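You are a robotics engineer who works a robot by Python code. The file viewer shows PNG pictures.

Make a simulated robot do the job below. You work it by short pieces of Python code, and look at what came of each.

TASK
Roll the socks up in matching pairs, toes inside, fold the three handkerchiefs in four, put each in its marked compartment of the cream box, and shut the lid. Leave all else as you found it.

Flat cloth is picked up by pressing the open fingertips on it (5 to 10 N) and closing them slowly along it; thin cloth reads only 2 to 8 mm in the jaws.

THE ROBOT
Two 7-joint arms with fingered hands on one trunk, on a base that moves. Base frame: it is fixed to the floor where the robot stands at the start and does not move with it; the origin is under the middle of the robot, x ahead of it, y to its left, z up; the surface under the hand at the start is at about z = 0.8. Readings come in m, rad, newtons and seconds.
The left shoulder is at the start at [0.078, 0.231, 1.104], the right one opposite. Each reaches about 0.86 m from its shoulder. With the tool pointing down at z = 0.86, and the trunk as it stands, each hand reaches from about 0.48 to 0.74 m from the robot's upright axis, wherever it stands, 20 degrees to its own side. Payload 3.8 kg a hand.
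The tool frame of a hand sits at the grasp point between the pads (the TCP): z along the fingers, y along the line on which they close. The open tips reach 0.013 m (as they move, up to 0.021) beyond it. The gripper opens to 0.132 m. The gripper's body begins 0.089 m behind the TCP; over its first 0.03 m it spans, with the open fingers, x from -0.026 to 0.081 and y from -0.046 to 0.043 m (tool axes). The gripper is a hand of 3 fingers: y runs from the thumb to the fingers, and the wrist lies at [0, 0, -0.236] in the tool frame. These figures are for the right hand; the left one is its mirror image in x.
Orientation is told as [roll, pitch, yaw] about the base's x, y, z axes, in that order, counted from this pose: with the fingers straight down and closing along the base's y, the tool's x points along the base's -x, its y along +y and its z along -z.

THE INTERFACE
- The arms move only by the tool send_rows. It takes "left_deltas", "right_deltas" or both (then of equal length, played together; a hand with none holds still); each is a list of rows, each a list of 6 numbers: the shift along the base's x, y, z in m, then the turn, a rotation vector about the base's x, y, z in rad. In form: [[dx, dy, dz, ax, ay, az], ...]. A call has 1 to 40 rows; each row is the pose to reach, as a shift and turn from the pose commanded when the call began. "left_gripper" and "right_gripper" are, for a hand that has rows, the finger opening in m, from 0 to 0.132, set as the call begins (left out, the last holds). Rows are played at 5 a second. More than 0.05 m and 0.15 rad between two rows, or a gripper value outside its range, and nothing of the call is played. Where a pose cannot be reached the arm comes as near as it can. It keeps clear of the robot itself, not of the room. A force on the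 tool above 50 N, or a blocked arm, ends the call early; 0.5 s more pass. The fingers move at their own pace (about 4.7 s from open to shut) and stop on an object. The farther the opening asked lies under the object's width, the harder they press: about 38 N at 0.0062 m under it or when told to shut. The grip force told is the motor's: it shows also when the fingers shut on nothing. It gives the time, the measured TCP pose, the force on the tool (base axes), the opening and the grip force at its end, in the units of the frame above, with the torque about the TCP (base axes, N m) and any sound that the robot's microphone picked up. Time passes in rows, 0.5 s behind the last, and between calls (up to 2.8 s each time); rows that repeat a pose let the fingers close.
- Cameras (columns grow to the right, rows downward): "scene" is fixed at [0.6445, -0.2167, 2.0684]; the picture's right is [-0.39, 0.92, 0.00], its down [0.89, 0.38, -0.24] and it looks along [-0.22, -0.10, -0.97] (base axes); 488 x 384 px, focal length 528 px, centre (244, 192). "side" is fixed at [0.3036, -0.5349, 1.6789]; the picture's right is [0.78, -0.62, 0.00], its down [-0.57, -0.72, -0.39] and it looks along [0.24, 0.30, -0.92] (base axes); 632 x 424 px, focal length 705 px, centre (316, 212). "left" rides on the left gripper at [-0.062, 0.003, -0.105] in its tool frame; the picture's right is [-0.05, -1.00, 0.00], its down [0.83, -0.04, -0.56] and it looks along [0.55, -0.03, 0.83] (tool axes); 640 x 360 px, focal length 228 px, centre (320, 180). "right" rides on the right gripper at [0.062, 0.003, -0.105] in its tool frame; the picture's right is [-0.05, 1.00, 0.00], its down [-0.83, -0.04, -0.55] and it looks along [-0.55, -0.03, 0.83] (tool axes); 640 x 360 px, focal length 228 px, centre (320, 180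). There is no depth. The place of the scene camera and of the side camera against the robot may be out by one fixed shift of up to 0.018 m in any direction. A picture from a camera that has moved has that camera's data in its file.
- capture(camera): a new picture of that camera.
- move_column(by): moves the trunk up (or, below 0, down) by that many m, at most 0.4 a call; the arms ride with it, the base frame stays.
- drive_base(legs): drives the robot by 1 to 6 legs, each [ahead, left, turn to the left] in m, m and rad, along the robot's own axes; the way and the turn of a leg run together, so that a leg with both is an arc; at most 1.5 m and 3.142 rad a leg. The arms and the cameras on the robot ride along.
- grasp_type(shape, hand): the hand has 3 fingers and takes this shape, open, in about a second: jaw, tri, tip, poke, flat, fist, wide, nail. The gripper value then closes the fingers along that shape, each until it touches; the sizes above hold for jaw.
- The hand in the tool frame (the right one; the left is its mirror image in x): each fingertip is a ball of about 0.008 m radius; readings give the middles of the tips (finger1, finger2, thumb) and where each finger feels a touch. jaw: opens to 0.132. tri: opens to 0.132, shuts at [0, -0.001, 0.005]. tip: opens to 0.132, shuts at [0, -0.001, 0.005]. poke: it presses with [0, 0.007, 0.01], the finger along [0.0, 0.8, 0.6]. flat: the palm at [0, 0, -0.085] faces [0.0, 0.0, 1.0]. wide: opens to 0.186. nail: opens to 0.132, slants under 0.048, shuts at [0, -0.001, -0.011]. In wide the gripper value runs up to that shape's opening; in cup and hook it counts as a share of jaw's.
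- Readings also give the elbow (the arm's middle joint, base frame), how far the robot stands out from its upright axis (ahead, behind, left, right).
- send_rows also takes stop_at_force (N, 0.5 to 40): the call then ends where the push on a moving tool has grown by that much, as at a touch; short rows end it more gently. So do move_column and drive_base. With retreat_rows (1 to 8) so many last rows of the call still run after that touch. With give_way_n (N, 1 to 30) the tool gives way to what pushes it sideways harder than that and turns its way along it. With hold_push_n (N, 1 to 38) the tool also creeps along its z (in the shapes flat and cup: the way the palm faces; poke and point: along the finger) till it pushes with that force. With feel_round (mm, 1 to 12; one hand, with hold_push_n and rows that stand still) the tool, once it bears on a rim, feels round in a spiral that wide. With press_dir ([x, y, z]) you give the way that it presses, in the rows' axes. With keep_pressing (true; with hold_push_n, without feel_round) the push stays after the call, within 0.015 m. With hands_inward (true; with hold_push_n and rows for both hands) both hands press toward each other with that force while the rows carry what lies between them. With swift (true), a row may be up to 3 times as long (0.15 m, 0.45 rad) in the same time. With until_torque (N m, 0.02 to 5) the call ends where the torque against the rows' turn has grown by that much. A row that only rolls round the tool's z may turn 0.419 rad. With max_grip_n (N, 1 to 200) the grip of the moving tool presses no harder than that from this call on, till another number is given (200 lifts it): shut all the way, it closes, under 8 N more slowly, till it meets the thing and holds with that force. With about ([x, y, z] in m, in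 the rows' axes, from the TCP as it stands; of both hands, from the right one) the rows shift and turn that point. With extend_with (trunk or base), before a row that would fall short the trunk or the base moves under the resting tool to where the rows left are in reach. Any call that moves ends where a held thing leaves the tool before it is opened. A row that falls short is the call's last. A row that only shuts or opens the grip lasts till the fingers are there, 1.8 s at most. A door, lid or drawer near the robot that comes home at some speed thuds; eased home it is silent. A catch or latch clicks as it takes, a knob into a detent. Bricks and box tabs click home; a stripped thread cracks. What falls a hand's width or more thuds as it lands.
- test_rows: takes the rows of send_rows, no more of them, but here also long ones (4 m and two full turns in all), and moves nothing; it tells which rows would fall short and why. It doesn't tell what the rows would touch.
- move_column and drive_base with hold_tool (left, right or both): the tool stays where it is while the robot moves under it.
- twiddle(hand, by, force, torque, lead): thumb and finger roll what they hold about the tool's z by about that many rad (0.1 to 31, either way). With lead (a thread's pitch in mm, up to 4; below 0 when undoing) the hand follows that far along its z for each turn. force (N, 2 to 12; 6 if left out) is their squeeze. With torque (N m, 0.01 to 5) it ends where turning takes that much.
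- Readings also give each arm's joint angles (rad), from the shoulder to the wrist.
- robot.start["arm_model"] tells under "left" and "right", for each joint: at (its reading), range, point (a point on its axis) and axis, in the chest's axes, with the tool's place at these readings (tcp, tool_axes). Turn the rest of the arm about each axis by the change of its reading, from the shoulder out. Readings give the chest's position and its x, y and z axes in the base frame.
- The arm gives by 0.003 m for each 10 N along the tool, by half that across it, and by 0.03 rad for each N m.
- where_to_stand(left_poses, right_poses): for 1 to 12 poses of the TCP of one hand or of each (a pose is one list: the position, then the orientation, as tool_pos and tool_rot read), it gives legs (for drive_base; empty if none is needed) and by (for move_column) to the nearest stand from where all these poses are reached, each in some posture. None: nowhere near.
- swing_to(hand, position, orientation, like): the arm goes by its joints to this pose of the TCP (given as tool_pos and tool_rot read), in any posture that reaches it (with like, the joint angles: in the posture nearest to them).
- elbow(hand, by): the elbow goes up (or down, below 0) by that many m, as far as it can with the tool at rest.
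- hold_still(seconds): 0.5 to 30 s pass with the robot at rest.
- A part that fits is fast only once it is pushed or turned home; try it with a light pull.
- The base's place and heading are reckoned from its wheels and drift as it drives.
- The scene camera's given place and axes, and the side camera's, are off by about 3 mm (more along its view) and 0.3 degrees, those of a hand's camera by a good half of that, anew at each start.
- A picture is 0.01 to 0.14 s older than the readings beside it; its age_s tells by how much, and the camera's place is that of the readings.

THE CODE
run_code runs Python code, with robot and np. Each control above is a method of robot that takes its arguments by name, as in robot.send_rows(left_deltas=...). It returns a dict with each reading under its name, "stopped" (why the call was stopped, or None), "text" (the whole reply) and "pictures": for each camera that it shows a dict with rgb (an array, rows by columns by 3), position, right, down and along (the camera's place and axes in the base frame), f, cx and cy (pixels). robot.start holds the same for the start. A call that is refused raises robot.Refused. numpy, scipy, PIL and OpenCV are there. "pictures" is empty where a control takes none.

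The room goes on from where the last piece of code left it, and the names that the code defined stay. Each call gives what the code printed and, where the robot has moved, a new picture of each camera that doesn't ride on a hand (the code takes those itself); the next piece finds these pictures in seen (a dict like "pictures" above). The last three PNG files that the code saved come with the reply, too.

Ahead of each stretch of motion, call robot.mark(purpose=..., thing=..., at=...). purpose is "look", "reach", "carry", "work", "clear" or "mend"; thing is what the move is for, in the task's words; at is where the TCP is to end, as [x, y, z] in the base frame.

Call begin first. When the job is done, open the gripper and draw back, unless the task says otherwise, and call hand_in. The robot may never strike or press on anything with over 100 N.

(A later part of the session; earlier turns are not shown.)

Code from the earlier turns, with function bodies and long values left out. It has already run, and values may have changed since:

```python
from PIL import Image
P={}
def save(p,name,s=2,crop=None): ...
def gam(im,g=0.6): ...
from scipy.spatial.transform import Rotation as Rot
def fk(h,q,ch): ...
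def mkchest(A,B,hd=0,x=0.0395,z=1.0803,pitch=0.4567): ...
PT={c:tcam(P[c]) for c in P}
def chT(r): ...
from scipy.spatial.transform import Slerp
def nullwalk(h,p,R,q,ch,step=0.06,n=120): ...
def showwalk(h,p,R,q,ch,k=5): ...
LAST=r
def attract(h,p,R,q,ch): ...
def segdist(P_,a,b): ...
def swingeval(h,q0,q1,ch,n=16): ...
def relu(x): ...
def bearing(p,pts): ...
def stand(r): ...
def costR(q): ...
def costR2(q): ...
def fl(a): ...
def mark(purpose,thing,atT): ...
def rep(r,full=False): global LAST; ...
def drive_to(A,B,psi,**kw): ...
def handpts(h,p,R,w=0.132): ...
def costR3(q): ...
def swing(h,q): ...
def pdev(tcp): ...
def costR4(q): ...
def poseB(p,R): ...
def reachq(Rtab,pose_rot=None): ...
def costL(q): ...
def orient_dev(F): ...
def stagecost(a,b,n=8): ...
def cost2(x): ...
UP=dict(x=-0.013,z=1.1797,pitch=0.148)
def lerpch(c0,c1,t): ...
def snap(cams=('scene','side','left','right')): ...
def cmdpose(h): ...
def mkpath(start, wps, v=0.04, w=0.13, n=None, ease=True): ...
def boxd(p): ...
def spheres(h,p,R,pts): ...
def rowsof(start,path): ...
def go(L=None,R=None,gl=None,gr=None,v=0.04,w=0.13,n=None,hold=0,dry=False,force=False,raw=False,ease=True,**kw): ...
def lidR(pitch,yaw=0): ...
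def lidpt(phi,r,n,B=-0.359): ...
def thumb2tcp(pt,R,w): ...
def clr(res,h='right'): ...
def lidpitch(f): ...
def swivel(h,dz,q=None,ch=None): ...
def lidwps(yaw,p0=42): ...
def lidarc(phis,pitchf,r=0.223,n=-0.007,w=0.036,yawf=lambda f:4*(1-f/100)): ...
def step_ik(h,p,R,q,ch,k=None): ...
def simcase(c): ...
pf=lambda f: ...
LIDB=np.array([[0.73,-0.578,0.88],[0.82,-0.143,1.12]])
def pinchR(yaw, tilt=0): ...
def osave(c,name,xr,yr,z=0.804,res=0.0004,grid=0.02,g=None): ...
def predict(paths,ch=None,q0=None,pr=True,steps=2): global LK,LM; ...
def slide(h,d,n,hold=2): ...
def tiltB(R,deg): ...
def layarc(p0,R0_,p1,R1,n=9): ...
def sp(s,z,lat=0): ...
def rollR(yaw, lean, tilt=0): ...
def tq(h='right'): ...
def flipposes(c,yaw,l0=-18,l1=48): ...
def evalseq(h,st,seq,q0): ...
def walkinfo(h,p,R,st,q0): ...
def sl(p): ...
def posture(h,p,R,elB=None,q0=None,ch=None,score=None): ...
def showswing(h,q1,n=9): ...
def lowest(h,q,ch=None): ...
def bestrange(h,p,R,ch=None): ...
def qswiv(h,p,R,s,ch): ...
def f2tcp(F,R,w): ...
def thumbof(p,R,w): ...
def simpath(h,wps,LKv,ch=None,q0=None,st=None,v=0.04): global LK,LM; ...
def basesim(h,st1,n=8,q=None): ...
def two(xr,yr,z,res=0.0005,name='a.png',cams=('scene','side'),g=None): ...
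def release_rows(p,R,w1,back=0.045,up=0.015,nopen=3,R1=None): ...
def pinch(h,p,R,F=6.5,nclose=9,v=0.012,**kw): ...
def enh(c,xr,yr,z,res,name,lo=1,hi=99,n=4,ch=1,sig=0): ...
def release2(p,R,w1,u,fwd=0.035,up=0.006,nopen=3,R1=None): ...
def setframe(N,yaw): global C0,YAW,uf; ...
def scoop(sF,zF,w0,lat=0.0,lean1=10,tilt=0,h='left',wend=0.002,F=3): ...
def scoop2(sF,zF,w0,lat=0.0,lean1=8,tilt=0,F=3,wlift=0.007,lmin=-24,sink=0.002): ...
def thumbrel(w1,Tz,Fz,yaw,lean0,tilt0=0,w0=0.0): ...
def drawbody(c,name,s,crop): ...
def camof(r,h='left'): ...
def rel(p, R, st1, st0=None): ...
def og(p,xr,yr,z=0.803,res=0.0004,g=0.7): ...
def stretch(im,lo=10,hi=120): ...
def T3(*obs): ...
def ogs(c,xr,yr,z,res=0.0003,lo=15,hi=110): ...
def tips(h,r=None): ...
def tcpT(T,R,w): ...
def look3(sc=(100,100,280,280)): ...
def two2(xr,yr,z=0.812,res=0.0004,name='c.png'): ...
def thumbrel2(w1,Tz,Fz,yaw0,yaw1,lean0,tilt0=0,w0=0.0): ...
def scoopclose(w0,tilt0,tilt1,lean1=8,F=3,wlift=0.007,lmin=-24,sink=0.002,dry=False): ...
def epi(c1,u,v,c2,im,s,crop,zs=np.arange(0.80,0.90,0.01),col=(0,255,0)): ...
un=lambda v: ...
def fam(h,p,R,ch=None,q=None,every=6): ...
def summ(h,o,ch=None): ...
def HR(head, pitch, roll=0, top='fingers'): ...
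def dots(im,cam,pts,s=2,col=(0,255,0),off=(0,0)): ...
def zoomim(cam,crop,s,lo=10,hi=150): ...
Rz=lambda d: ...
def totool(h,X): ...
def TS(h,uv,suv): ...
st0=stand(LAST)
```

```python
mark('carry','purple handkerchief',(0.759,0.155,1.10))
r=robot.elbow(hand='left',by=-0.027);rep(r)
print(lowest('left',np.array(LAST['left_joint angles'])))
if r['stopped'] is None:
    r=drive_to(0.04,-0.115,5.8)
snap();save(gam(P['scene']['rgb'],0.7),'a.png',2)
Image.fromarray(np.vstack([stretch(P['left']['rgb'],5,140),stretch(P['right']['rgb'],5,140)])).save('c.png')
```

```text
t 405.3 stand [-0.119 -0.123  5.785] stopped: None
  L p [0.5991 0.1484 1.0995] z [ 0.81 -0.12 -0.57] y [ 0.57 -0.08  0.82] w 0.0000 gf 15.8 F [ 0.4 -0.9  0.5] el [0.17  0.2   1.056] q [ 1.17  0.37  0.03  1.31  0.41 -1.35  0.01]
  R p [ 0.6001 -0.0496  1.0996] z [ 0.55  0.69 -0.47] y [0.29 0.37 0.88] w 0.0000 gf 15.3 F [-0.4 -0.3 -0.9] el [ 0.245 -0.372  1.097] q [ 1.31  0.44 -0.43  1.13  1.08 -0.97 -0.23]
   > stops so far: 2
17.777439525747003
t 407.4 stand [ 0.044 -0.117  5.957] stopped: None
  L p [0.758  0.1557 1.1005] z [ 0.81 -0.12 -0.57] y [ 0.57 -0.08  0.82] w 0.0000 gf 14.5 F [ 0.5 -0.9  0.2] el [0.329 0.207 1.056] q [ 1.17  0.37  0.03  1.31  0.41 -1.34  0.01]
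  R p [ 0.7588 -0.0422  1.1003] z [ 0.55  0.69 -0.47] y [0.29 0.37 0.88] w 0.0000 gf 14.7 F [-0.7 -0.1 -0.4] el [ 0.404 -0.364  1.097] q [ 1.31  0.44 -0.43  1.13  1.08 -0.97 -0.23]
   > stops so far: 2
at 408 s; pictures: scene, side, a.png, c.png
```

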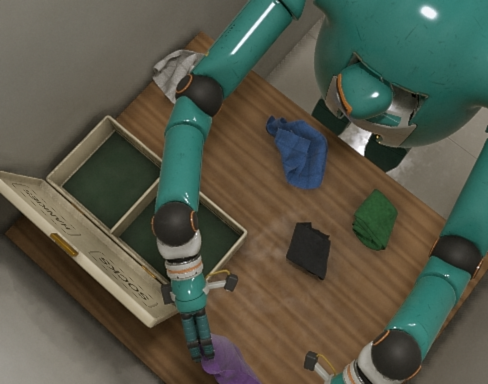

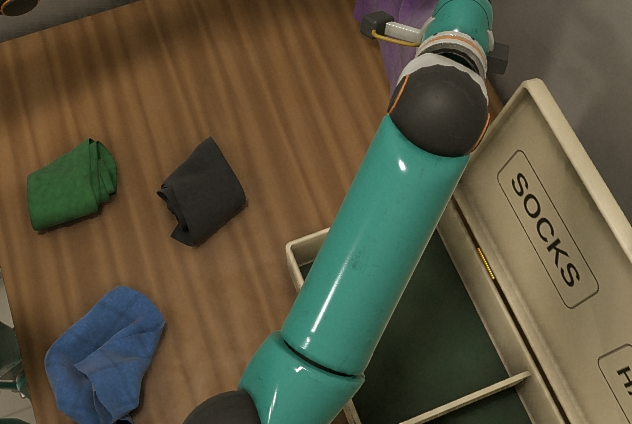

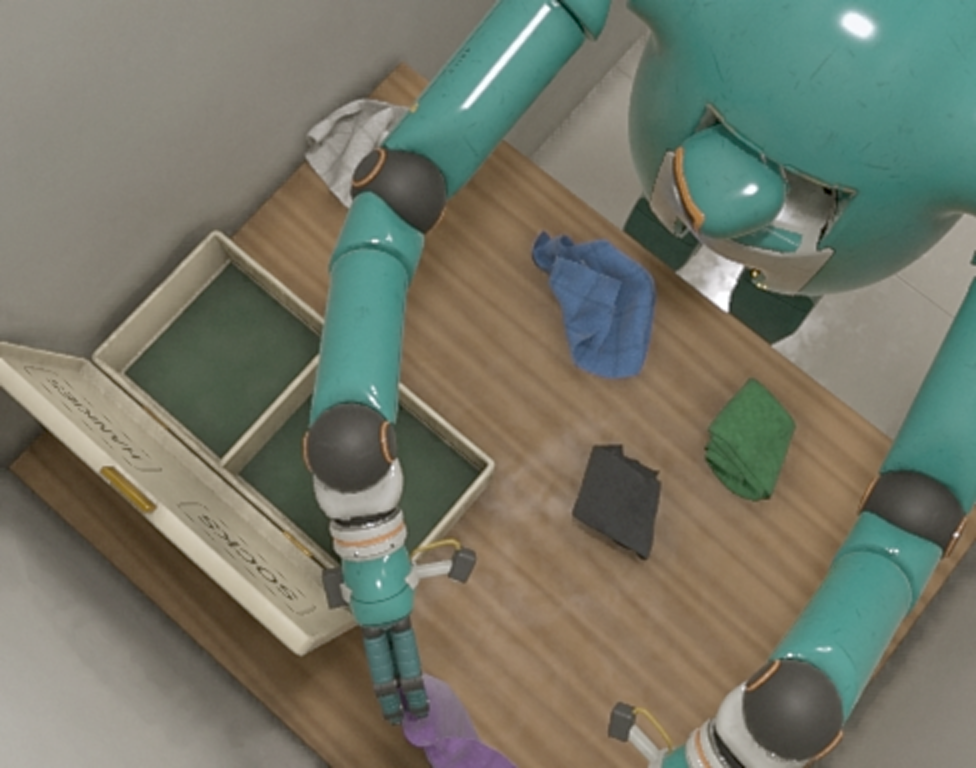

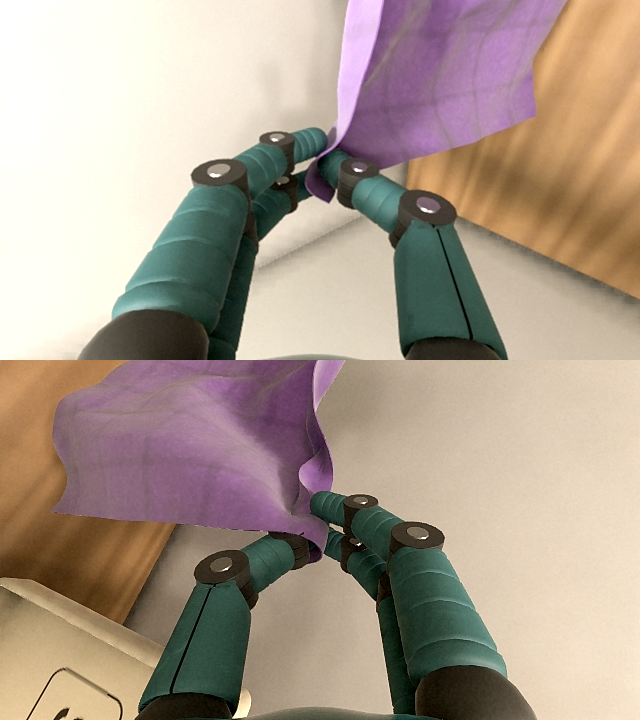

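```python
WL=[((0.748,0.190,1.06),HR(-6,48)),((0.705,0.197,1.012),HR(-4,44)),((0.63,0.197,0.977),HR(-3,41)),((0.55,0.197,0.942),HR(-2,37))]
WR=[((0.748,-0.014,1.06),HR(48,50)),((0.705,-0.010,1.012),HR(52,46)),((0.63,-0.010,0.977),HR(55,45)),((0.55,-0.010,0.942),HR(58,44))]
res=go(L=WL,R=WR,v=0.018,dry=True)
o=res['right'];print([round(float((boxd(x[3][0])-x[3][1]).min()),3) for x in o]);print(LIDB)
print(summ('left',res['left']));print(summ('right',res['right']))
```

```text
pred left 18 rows; err 0.000 wallL 0.040 wallR 0.693 back 0.182 table 0.054 box 0.243 atlim [] el [0.195 0.25  0.926] q [ 0.61  0.4   0.04  2.01  0.41 -1.78  0.18]
 pred right 18 rows; err 0.000 wallL 0.370 wallR 0.133 back 0.154 table 0.126 box 0.007 atlim [] el [ 0.351 -0.402  0.998] q [ 0.97  0.45 -0.68  1.81  0.8  -1.27  0.22]
 pred arms apart 0.124
[0.007, 0.015, 0.025, 0.032, 0.037, 0.044, 0.052, 0.061, 0.072, 0.084, 0.096, 0.109, 0.122, 0.123, 0.117, 0.111, 0.106, 0.103]
[[ 0.73  -0.578  0.88 ]
 [ 0.82  -0.143  1.12 ]]
err 0.0001 elB 0.210..0.250 sw 21 q2min 0.38 q4 1.25..2.01 q6 -1.78..-1.34 q7 -0.01..0.18 qend [ 0.61  0.4   0.04  2.01  0.41 -1.78  0.18]
err 0.0001 elB -0.402..-0.329 sw 49 q2min 0.35 q4 1.03..1.81 q6 -1.27..-0.99 q7 -0.20..0.22 qend [ 0.97  0.45 -0.68  1.81  0.8  -1.27  0.22]
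at 411 s; pictures: scene, side
```

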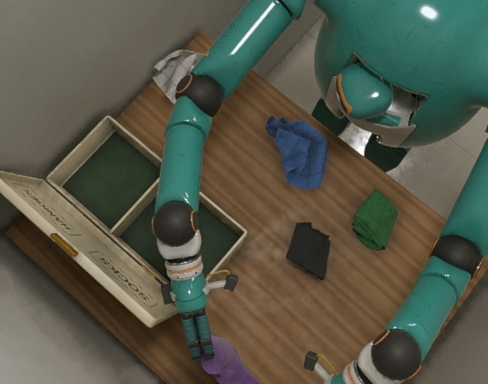

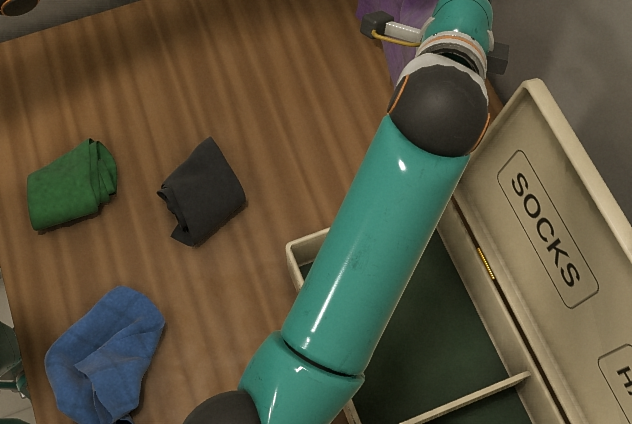

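```python
mark('work','purple handkerchief',(0.55,0.197,0.942))
r=go(L=WL,R=WR,v=0.018)
snap();two((0.42,0.80),(-0.12,0.30),0.803,0.0006,'a.png',g=0.7)
Image.fromarray(np.vstack([stretch(P['left']['rgb'],5,140),stretch(P['right']['rgb'],5,140)])).save('c.png')
```

```text
pred left 18 rows; err 0.000 wallL 0.040 wallR 0.693 back 0.182 table 0.054 box 0.243 atlim [] el [0.195 0.25  0.926] q [ 0.61  0.4   0.04  2.01  0.41 -1.78  0.18]
 pred right 18 rows; err 0.000 wallL 0.370 wallR 0.133 back 0.154 table 0.126 box 0.007 atlim [] el [ 0.351 -0.402  0.998] q [ 0.97  0.45 -0.68  1.81  0.8  -1.27  0.22]
 pred arms apart 0.124
t 414.6 stand [ 0.044 -0.117  5.957] stopped: None
  L p [0.5486 0.1976 0.943 ] z [ 0.6  -0.02 -0.8 ] y [ 0.8  -0.03  0.6 ] w 0.0000 gf 15.4 F [ 0.8 -0.8  0.1] el [0.196 0.254 0.927] q [ 0.61  0.41  0.04  2.02  0.42 -1.78  0.19]
  R p [ 0.5503 -0.0093  0.9417] z [ 0.37  0.59 -0.72] y [0.38 0.61 0.69] w 0.0000 gf 15.1 F [-0.4 -0.2 -0.2] el [ 0.351 -0.401  0.996] q [ 0.96  0.44 -0.67  1.81  0.79 -1.27  0.21]
   > left joints allow a turn about the tool's z of: [4.014, -2.793]
   > right joints allow a turn about the tool's z of: [2.967, -6.283]
   > stops so far: 2
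at 415 s; pictures: scene, side, a.png, c.png
```

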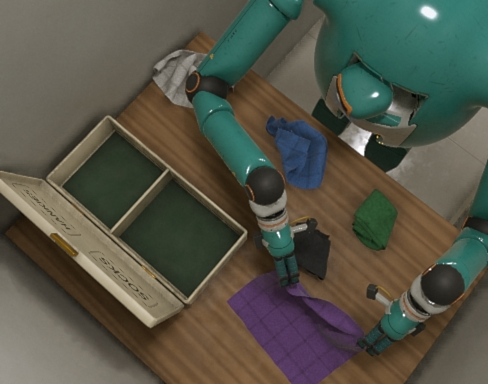

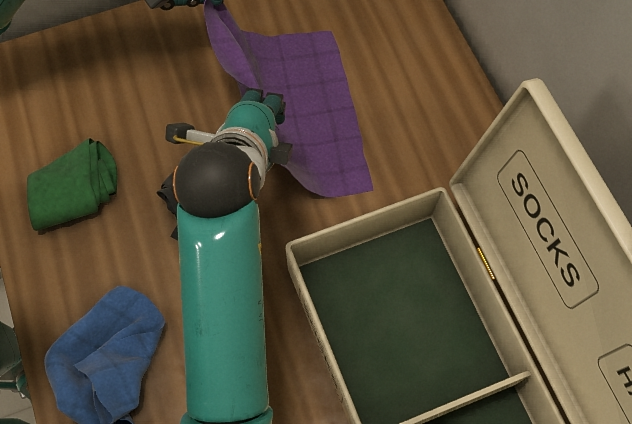

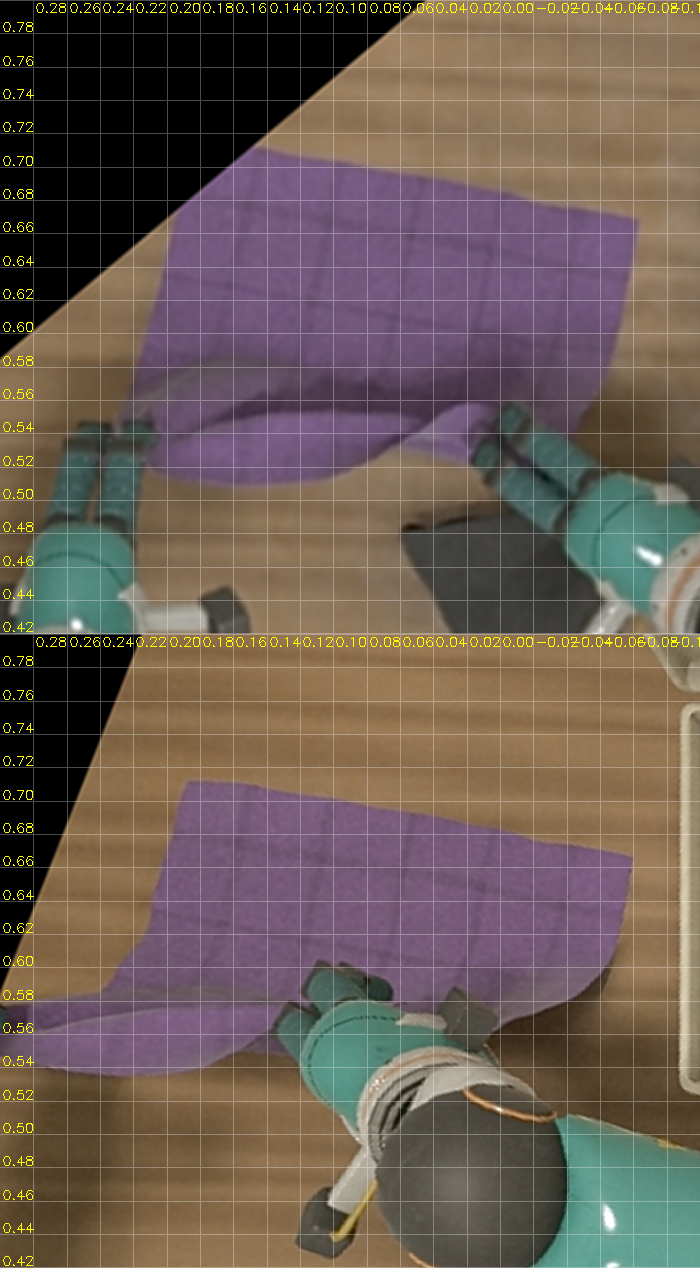

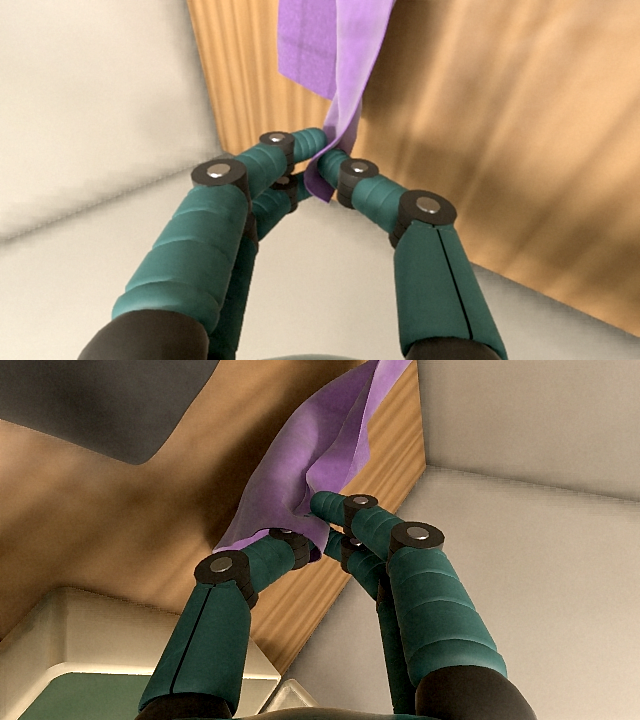

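```python
for p,R in [((0.522,0.195,0.972),HR(-2,42)),((0.522,0.195,0.972),HR(2,50)),((0.51,0.195,0.96),HR(4,48))]:
    res=go(L=[(p,R)],R=[((0.548,-0.030,0.945),HR(58,44))],v=0.012,dry=True)
    print(summ('left',res['left']))
save(stretch(P['left']['rgb'],5,140),'a.png',5,(260,90,420,230));save(stretch(P['right']['rgb'],5,140),'b.png',4,(190,0,430,230))
```

```text
pred left 5 rows; err 0.000 wallL 0.032 wallR 0.716 back 0.374 table 0.047 box 0.293 atlim [] el [0.179 0.258 0.919] q [ 0.55  0.42  0.07  2.18  0.43 -1.81  0.21]
 pred right 5 rows; err 0.000 wallL 0.380 wallR 0.117 back 0.343 table 0.124 box 0.098 atlim [] el [ 0.346 -0.418  0.996] q [ 0.94  0.49 -0.65  1.86  0.82 -1.29  0.2 ]
 pred arms apart 0.134
   alt left elbow B range 0.257 0.276 end [0.176 0.276 0.928] ok False
err 0.0000 elB 0.254..0.258 sw 21 q2min 0.41 q4 2.03..2.18 q6 -1.81..-1.79 q7 0.20..0.21 qend [ 0.55  0.42  0.07  2.18  0.43 -1.81  0.21]
 pred left 5 rows; err 0.000 wallL 0.037 wallR 0.710 back 0.375 table 0.032 box 0.292 atlim [] el [0.15  0.249 0.901] q [ 0.46  0.38  0.04  2.26  0.3  -1.66  0.25]
 pred right 5 rows; err 0.000 wallL 0.380 wallR 0.117 back 0.343 table 0.124 box 0.098 atlim [] el [ 0.346 -0.418  0.996] q [ 0.94  0.49 -0.65  1.86  0.82 -1.29  0.2 ]
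 pred arms apart 0.133
err 0.0002 elB 0.249..0.253 sw 21 q2min 0.38 q4 2.05..2.26 q6 -1.77..-1.66 q7 0.20..0.25 qend [ 0.46  0.38  0.04  2.26  0.3  -1.66  0.25]
 pred left 5 rows; err 0.000 wallL 0.037 wallR 0.707 back 0.376 table 0.031 box 0.292 atlim [] el [0.143 0.246 0.898] q [ 0.43  0.38  0.02  2.28  0.27 -1.7   0.29]
 pred right 5 rows; err 0.000 wallL 0.380 wallR 0.117 back 0.343 table 0.124 box 0.098 atlim [] el [ 0.346 -0.418  0.996] q [ 0.94  0.49 -0.65  1.86  0.82 -1.29  0.2 ]
 pred arms apart 0.132
err 0.0002 elB 0.246..0.253 sw 21 q2min 0.38 q4 2.05..2.28 q6 -1.77..-1.70 q7 0.21..0.29 qend [ 0.43  0.38  0.02  2.28  0.27 -1.7   0.29]
at 415 s; pictures: scene, side, a.png, b.png
```

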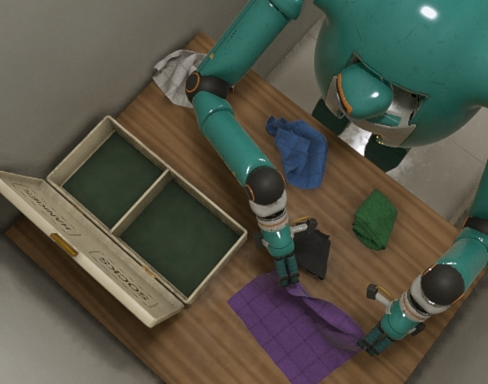

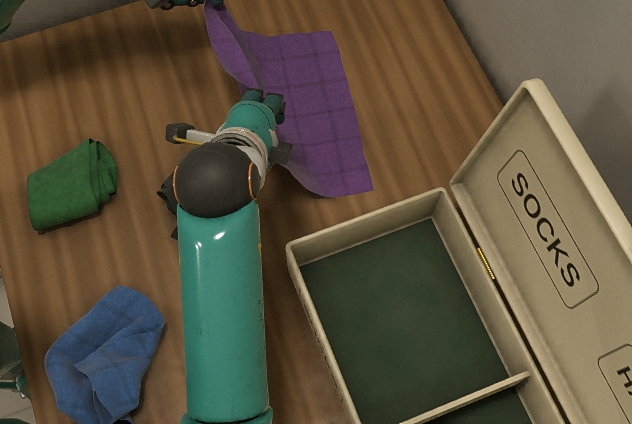

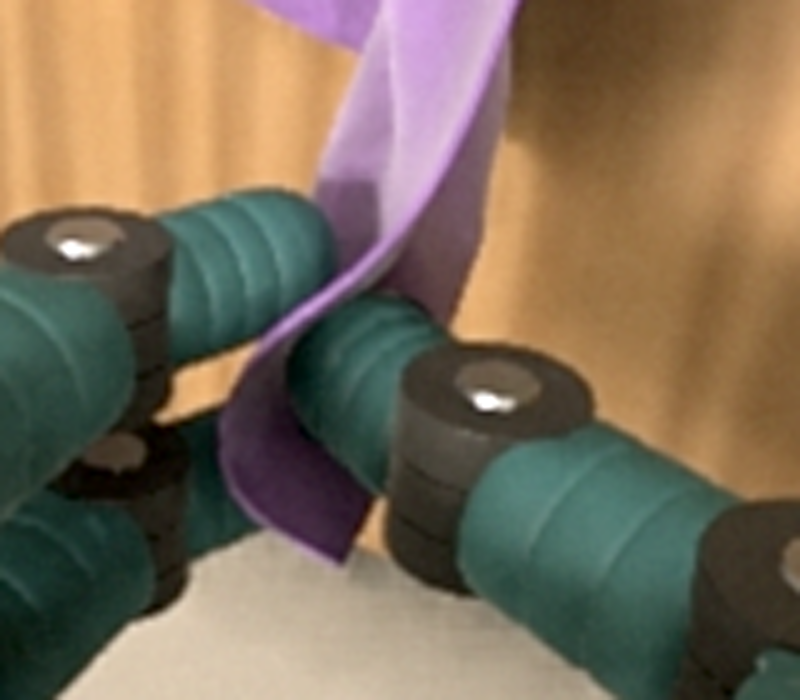

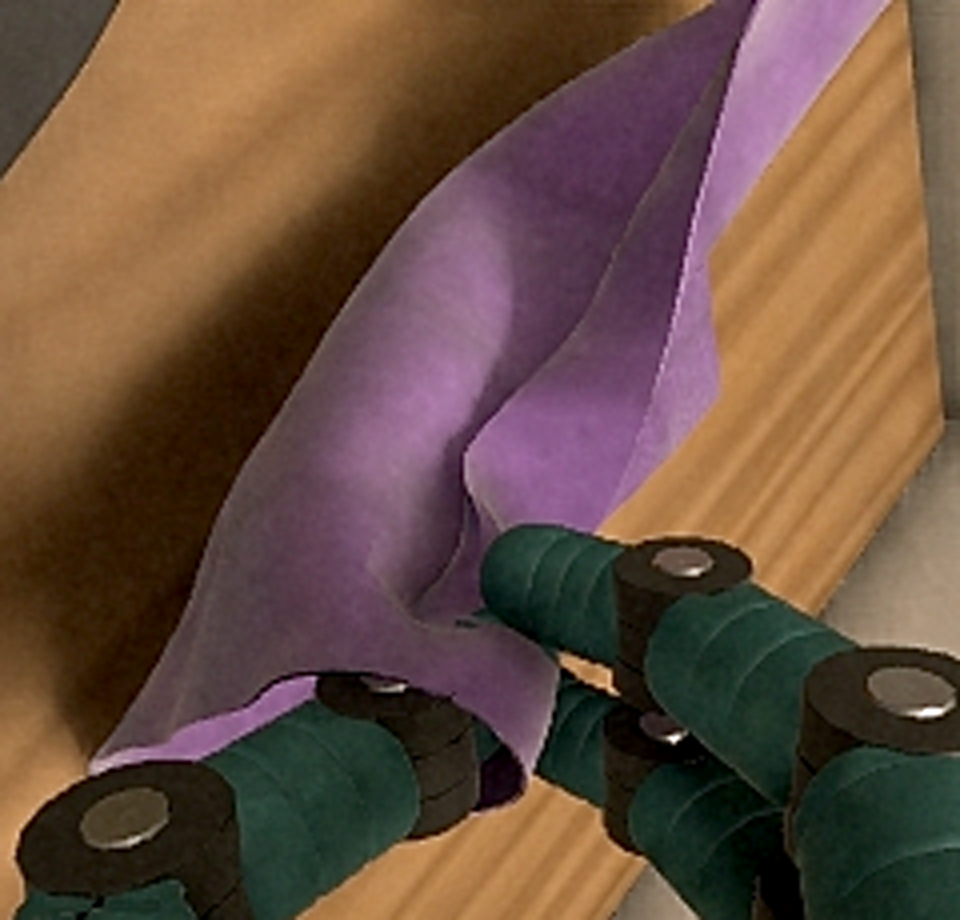

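```python
mark('work','purple handkerchief',(0.522,0.195,0.972))
r=go(L=[((0.522,0.195,0.972),HR(2,50))],R=[((0.548,-0.028,0.945),HR(60,46))],v=0.012)
snap();two((0.42,0.80),(-0.12,0.30),0.803,0.0006,'a.png',g=0.7)
Image.fromarray(np.vstack([stretch(P['left']['rgb'],5,140),stretch(P['right']['rgb'],5,140)])).save('c.png')
```

```text
pred left 5 rows; err 0.000 wallL 0.037 wallR 0.710 back 0.375 table 0.032 box 0.292 atlim [] el [0.15  0.249 0.901] q [ 0.46  0.38  0.04  2.26  0.3  -1.66  0.25]
 pred right 5 rows; err 0.000 wallL 0.381 wallR 0.112 back 0.343 table 0.120 box 0.095 atlim [] el [ 0.342 -0.423  0.992] q [ 0.92  0.5  -0.64  1.86  0.84 -1.24  0.15]
 pred arms apart 0.133
t 416.1 stand [ 0.044 -0.117  5.957] stopped: None
  L p [0.5213 0.1956 0.973 ] z [ 0.77  0.02 -0.64] y [0.64 0.02 0.77] w 0.0000 gf 15.1 F [ 0.6 -1.9  0.2] el [0.15  0.245 0.901] q [ 0.45  0.37  0.05  2.26  0.3  -1.66  0.24]
  R p [ 0.5484 -0.0283  0.9447] z [ 0.36  0.62 -0.7 ] y [0.35 0.6  0.72] w 0.0000 gf 15.3 F [-0.5  0.3 -0.4] el [ 0.342 -0.423  0.993] q [ 0.92  0.5  -0.64  1.86  0.85 -1.23  0.15]
   > left joints allow a turn about the tool's z of: [4.538, -1.745]
   > right joints allow a turn about the tool's z of: [3.142, -6.283]
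   > stops so far: 2
at 416 s; pictures: scene, side, a.png, c.png
```

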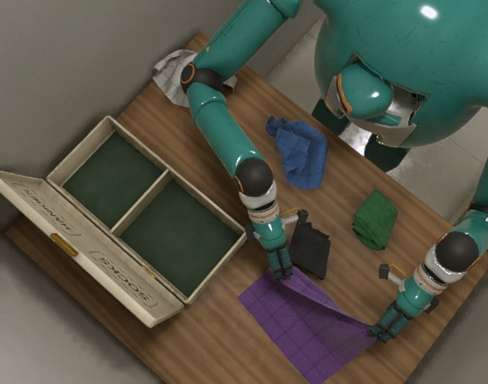

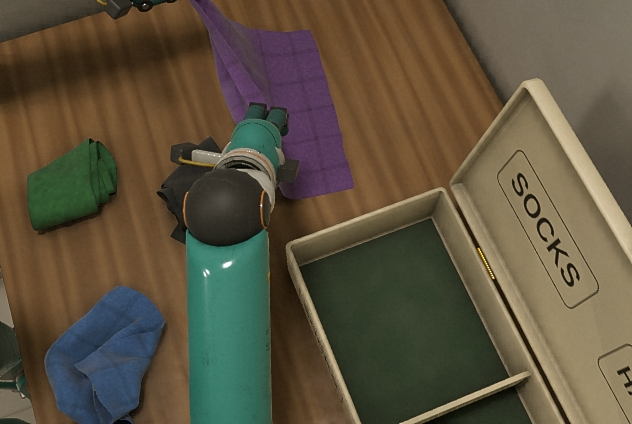

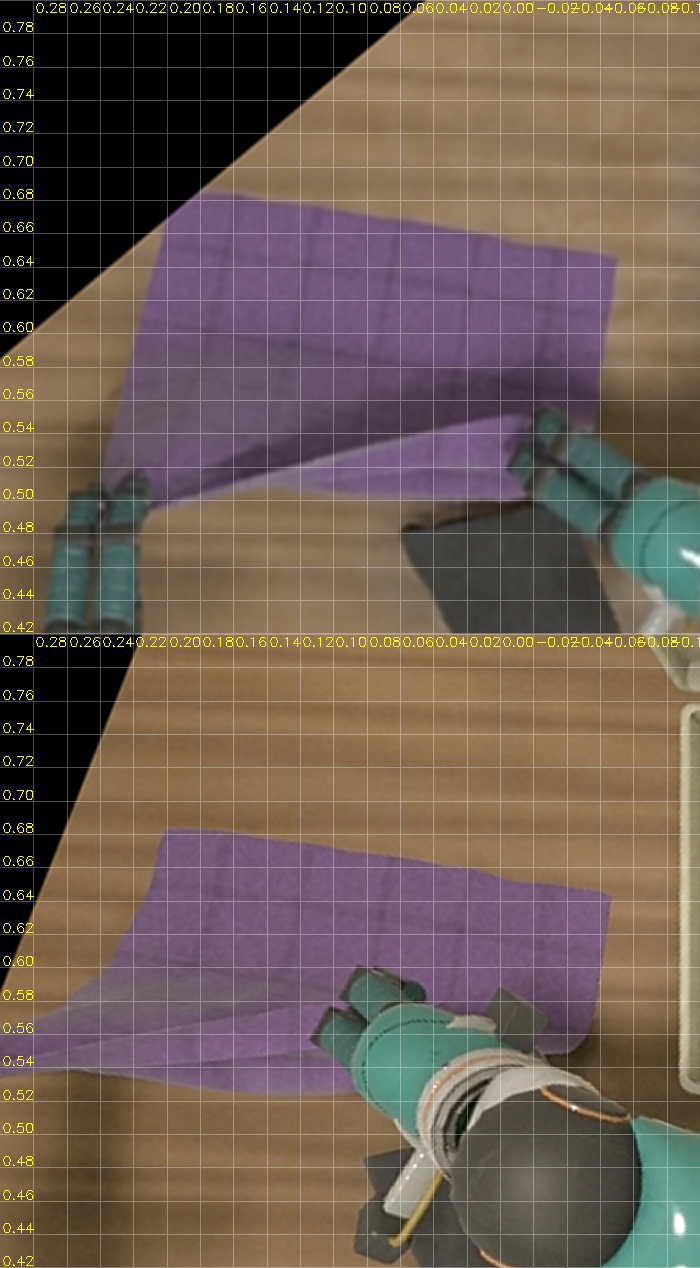

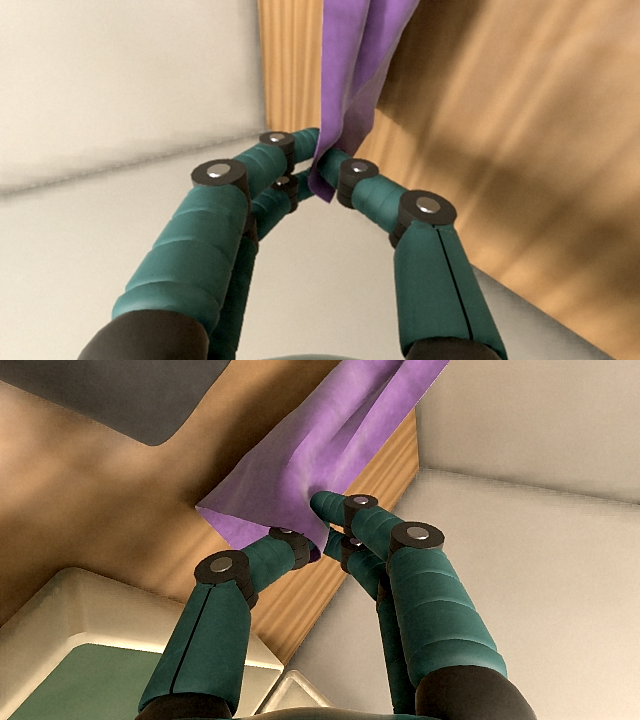

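```python
WL=[((0.555,0.197,0.928),HR(-3,40)),((0.590,0.194,0.898),HR(-6,30)),((0.625,0.188,0.868),HR(-8,20)),((0.650,0.183,0.843),HR(-8,13))]
WR=[((0.548,-0.026,0.920),HR(62,45)),((0.565,-0.028,0.895),HR(65,44)),((0.595,-0.033,0.866),HR(68,43)),((0.620,-0.038,0.843),HR(70,42))]
mark('work','purple handkerchief',WL[-1][0])
r=go(L=WL,R=WR,v=0.017,w=0.07)
snap();two((0.42,0.76),(-0.12,0.30),0.806,0.0005,'a.png',g=0.7)
Image.fromarray(np.vstack([stretch(P['left']['rgb'],5,140),stretch(P['right']['rgb'],5,140)])).save('c.png')
```

```text
pred left 12 rows; err 0.000 wallL 0.040 wallR 0.705 back 0.228 table 0.033 box 0.250 atlim [] el [0.305 0.209 1.014] q [ 1.03  0.35 -0.11  1.02  0.44 -1.63 -0.03]
 pred right 12 rows; err 0.000 wallL 0.402 wallR 0.112 back 0.258 table 0.076 box 0.004 atlim [] el [ 0.353 -0.396  0.999] q [ 0.98  0.43 -0.69  1.3   1.13 -1.02 -0.44]
 pred arms apart 0.150
NOT SENT
at 416 s; pictures: scene, side, a.png, c.png
```

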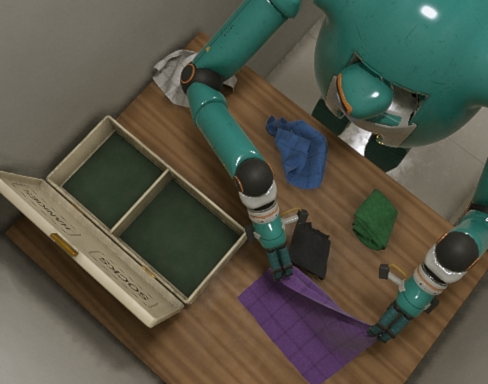

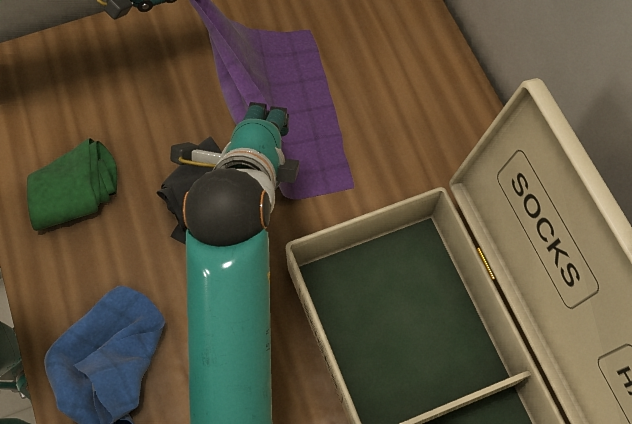

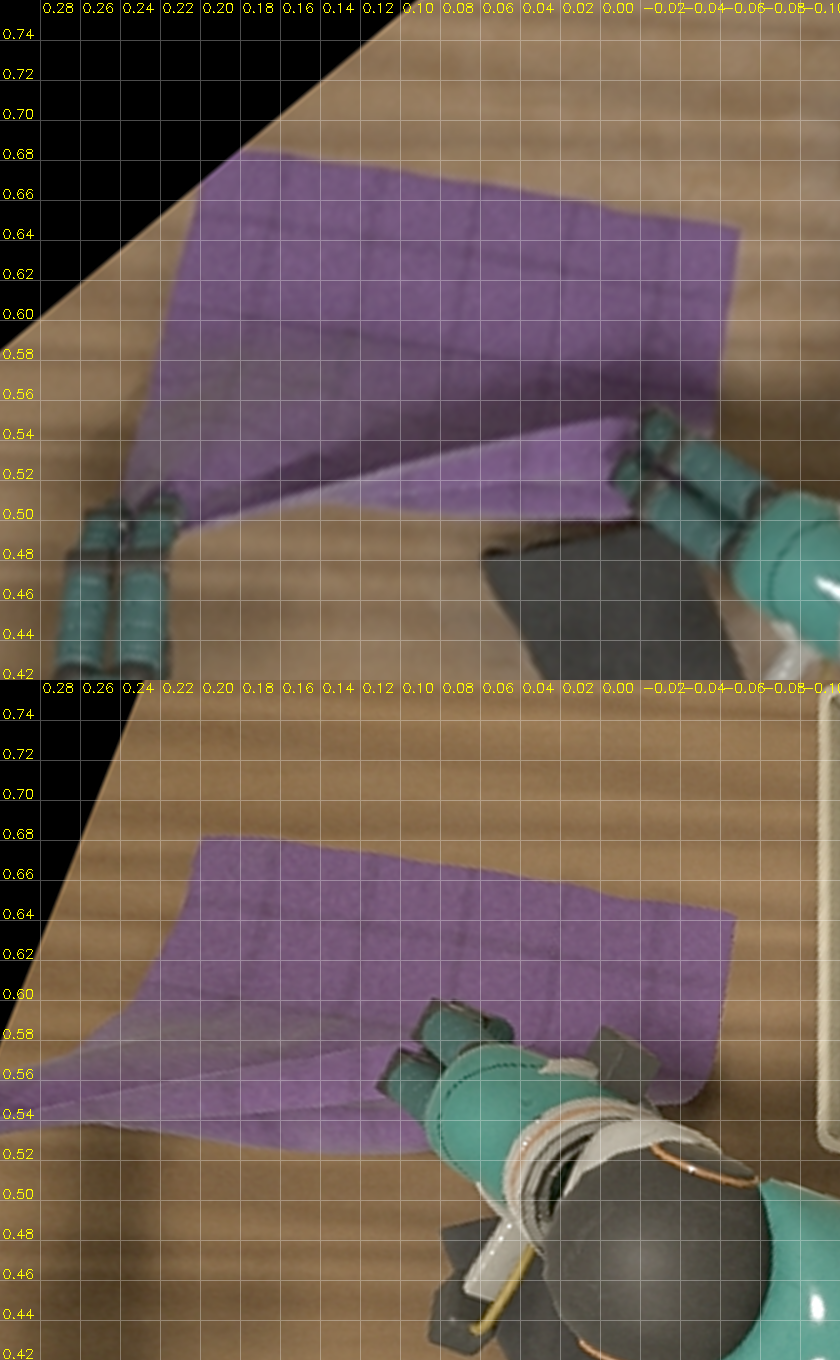

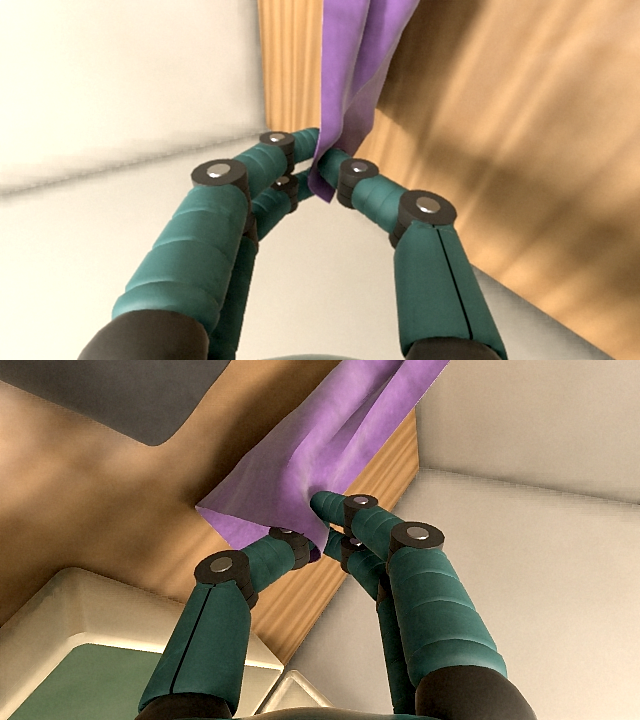

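```python
WR=[((0.548,-0.026,0.920),HR(62,43)),((0.565,-0.028,0.895),HR(65,39)),((0.595,-0.033,0.866),HR(68,34)),((0.620,-0.038,0.843),HR(70,30))]
r=go(L=WL,R=WR,v=0.017,w=0.07)
snap();two((0.42,0.76),(-0.12,0.30),0.806,0.0005,'a.png',g=0.7)
Image.fromarray(np.vstack([stretch(P['left']['rgb'],5,140),stretch(P['right']['rgb'],5,140)])).save('c.png')
```

```text
pred left 12 rows; err 0.000 wallL 0.040 wallR 0.705 back 0.228 table 0.033 box 0.250 atlim [] el [0.305 0.209 1.014] q [ 1.03  0.35 -0.11  1.02  0.44 -1.63 -0.03]
 pred right 12 rows; err 0.000 wallL 0.400 wallR 0.113 back 0.252 table 0.089 box 0.026 atlim [] el [ 0.374 -0.365  1.027] q [ 1.11  0.38 -0.75  1.2   1.08 -1.21 -0.35]
 pred arms apart 0.144
t 419.0 stand [ 0.044 -0.117  5.957] stopped: None
  L p [0.6493 0.1829 0.8428] z [ 0.22 -0.04 -0.97] y [ 0.96 -0.14  0.23] w 0.0000 gf 14.3 F [ 0.1 -1.6  0.4] el [0.304 0.209 1.014] q [ 1.03  0.36 -0.11  1.02  0.45 -1.63 -0.04]
  R p [ 0.6198 -0.0375  0.8429] z [ 0.17  0.47 -0.87] y [0.3  0.81 0.5 ] w 0.0000 gf 15.1 F [-0.1  1.6 -0.6] el [ 0.373 -0.364  1.026] q [ 1.11  0.38 -0.74  1.2   1.08 -1.21 -0.35]
   > left joints allow a turn about the tool's z of: [3.142, -3.491]
   > right joints allow a turn about the tool's z of: [4.014, -2.618]
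   > stops so far: 2
at 419 s; pictures: scene, side, a.png, c.png
```

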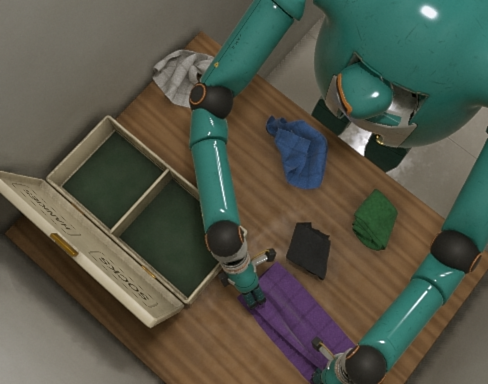

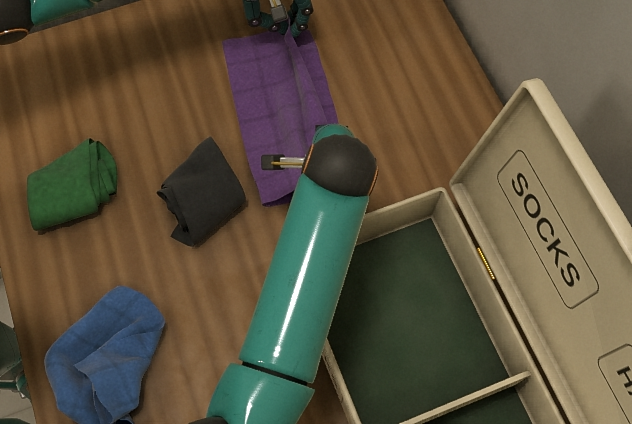

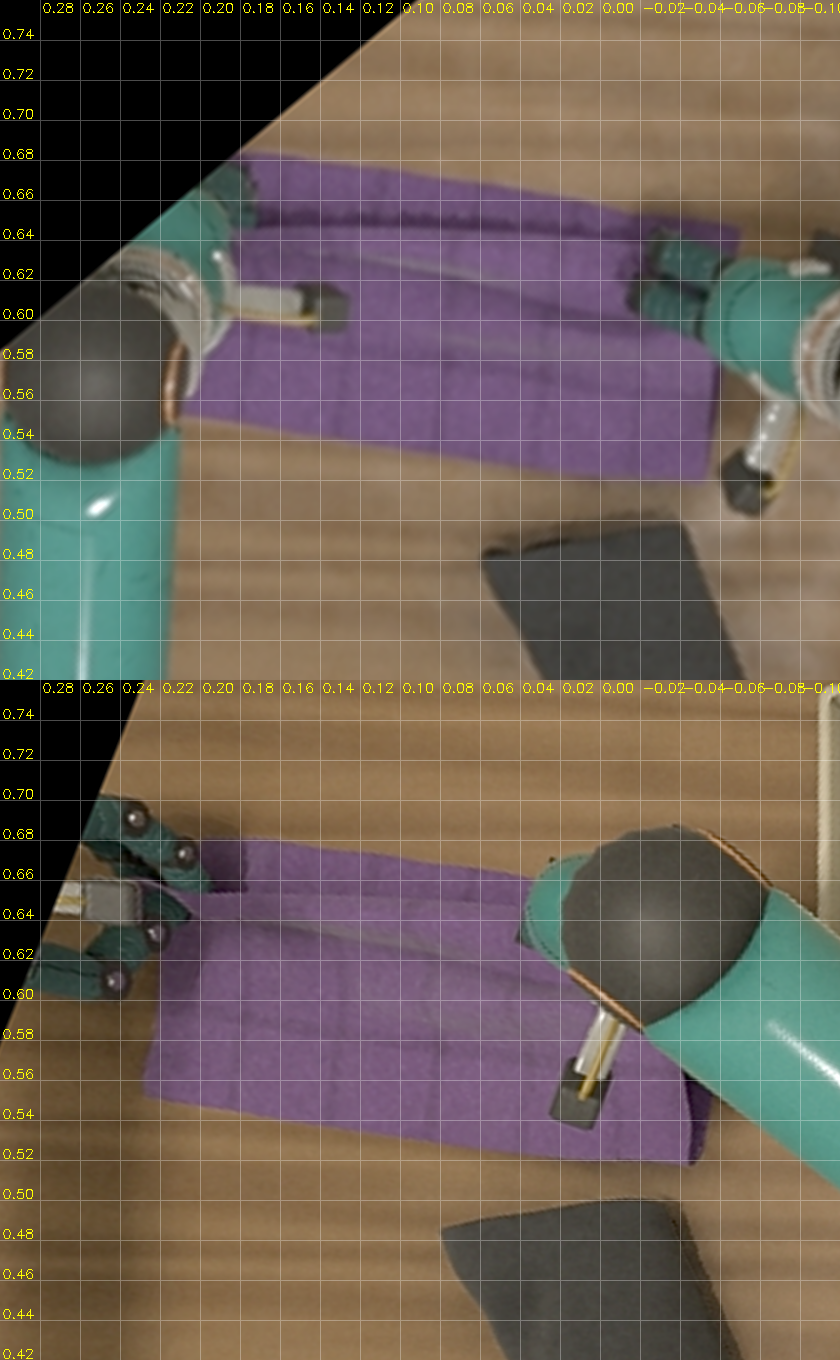

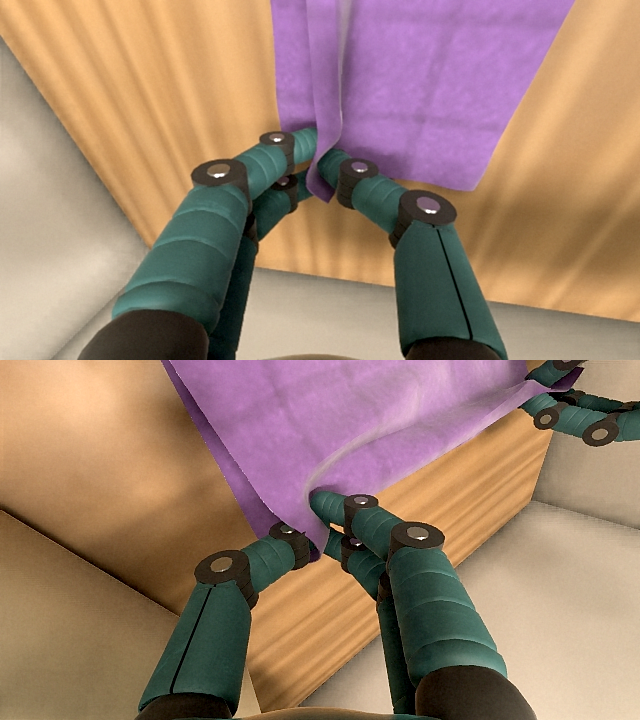

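```python
mark('work','purple handkerchief',(0.655,0.182,0.828))
r=go(L=[((0.655,0.182,0.828),HR(-8,10))],R=[((0.625,-0.036,0.827),HR(70,28))],v=0.012,w=0.06)
def thumbfix(h,w1,w0=0.0,n=None,Tmove=None,R1=None):
    # rows that keep the thumb ball where it is (plus Tmove(t)) while the hand opens
    p,R=cmdpose(h);T0=p+R@np.array([0,-w0/2-0.009,0.004]);n=n or int(np.ceil((w1-w0)/0.0056))+1;rows=[]
    sl_=Slerp([0,1],Rot.from_matrix([R,R if R1 is None else R1]))
    for k in range(1,n+1):
        w_=min(w1,w0+0.0056*max(0,k-0.3));t=k/n;Rk=sl_(t).as_matrix()
        rows.append((T0+(0 if Tmove is None else np.array(Tmove(t)))-Rk@np.array([0,-w_/2-0.009,0.004]),Rk))
    return rows
ss=lambda t,a,b:(lambda u:u*u*(3-2*u))(np.clip((t-a)/(b-a),0,1))
if r is not None:
    RL=thumbfix('left',0.04,n=9,Tmove=lambda t:[0,0,0.006*ss(t,0.6,1)])
    RR=thumbfix('right',0.03,n=9,Tmove=lambda t:np.array([0.026,-0.036,0.006])*ss(t,0.25,1),R1=HR(66,14))
    mark('clear','purple handkerchief',RL[-1][0])
    r=go(L=RL,R=RR,raw=True,gl=0.04,gr=0.03)
snap();two((0.42,0.76),(-0.12,0.30),0.806,0.0005,'a.png',g=0.7)
Image.fromarray(np.vstack([stretch(P['left']['rgb'],5,140),stretch(P['right']['rgb'],5,140)])).save('c.png')
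```

```text
pred left 3 rows; err 0.000 wallL 0.082 wallR 0.703 back 0.217 table 0.087 box 0.246 atlim [] el [0.317 0.199 1.03 ] q [ 1.09  0.34 -0.13  0.86  0.44 -1.59 -0.06]
 pred right 3 rows; err 0.000 wallL 0.398 wallR 0.173 back 0.246 table 0.075 box 0.022 atlim [] el [ 0.375 -0.351  1.028] q [ 1.13  0.35 -0.76  1.11  1.07 -1.2  -0.39]
 pred arms apart 0.137
t 420.1 stand [ 0.044 -0.117  5.957] stopped: None
  L p [0.6548 0.1823 0.8285] z [ 0.17 -0.02 -0.98] y [ 0.97 -0.14  0.17] w 0.0000 gf 15.5 F [-0.1 -1.3  0.2] el [0.317 0.199 1.029] q [ 1.09  0.34 -0.13  0.87  0.44 -1.59 -0.06]
  R p [ 0.6249 -0.0357  0.8271] z [ 0.16  0.44 -0.88] y [0.3  0.83 0.47] w 0.0000 gf 15.0 F [ 0.2  1.  -0.4] el [ 0.374 -0.351  1.028] q [ 1.12  0.35 -0.76  1.11  1.07 -1.2  -0.39]
   > left joints allow a turn about the tool's z of: [3.142, -3.491]
   > right joints allow a turn about the tool's z of: [4.014, -2.618]
   > stops so far: 2
 pred left 9 rows; err 0.000 wallL 0.092 wallR 0.700 back 0.198 table 0.088 box 0.244 atlim [] el [0.335 0.187 1.058] q [ 1.2   0.32 -0.14  0.69  0.44 -1.53 -0.09]
 pred right 9 rows; err 0.000 wallL 0.383 wallR 0.190 back 0.206 table 0.077 box 0.027 atlim [] el [ 0.394 -0.286  1.085] q [ 1.36  0.22 -0.81  0.68  1.08 -1.34 -0.45]
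 pred arms apart 0.120
t 422.4 stand [ 0.044 -0.117  5.957] stopped: None
  L p [0.6746 0.179  0.838 ] z [ 0.17 -0.02 -0.98] y [ 0.97 -0.14  0.17] w 0.0411 gf 0.0 F [-0.1 -0.4  0. ] el [0.335 0.186 1.058] q [ 1.2   0.32 -0.14  0.69  0.44 -1.53 -0.09]
  R p [ 0.6584 -0.0576  0.835 ] z [ 0.1   0.22 -0.97] y [0.39 0.89 0.24] w 0.0306 gf 0.0 F [ 0.   0.2 -0.5] el [ 0.394 -0.285  1.086] q [ 1.36  0.21 -0.8   0.67  1.08 -1.34 -0.46]
   > left joints allow a turn about the tool's z of: [2.967, -3.316]
   > right joints allow a turn about the tool's z of: [3.491, -2.618]
   > stops so far: 2
at 422 s; pictures: scene, side, a.png, c.png
```

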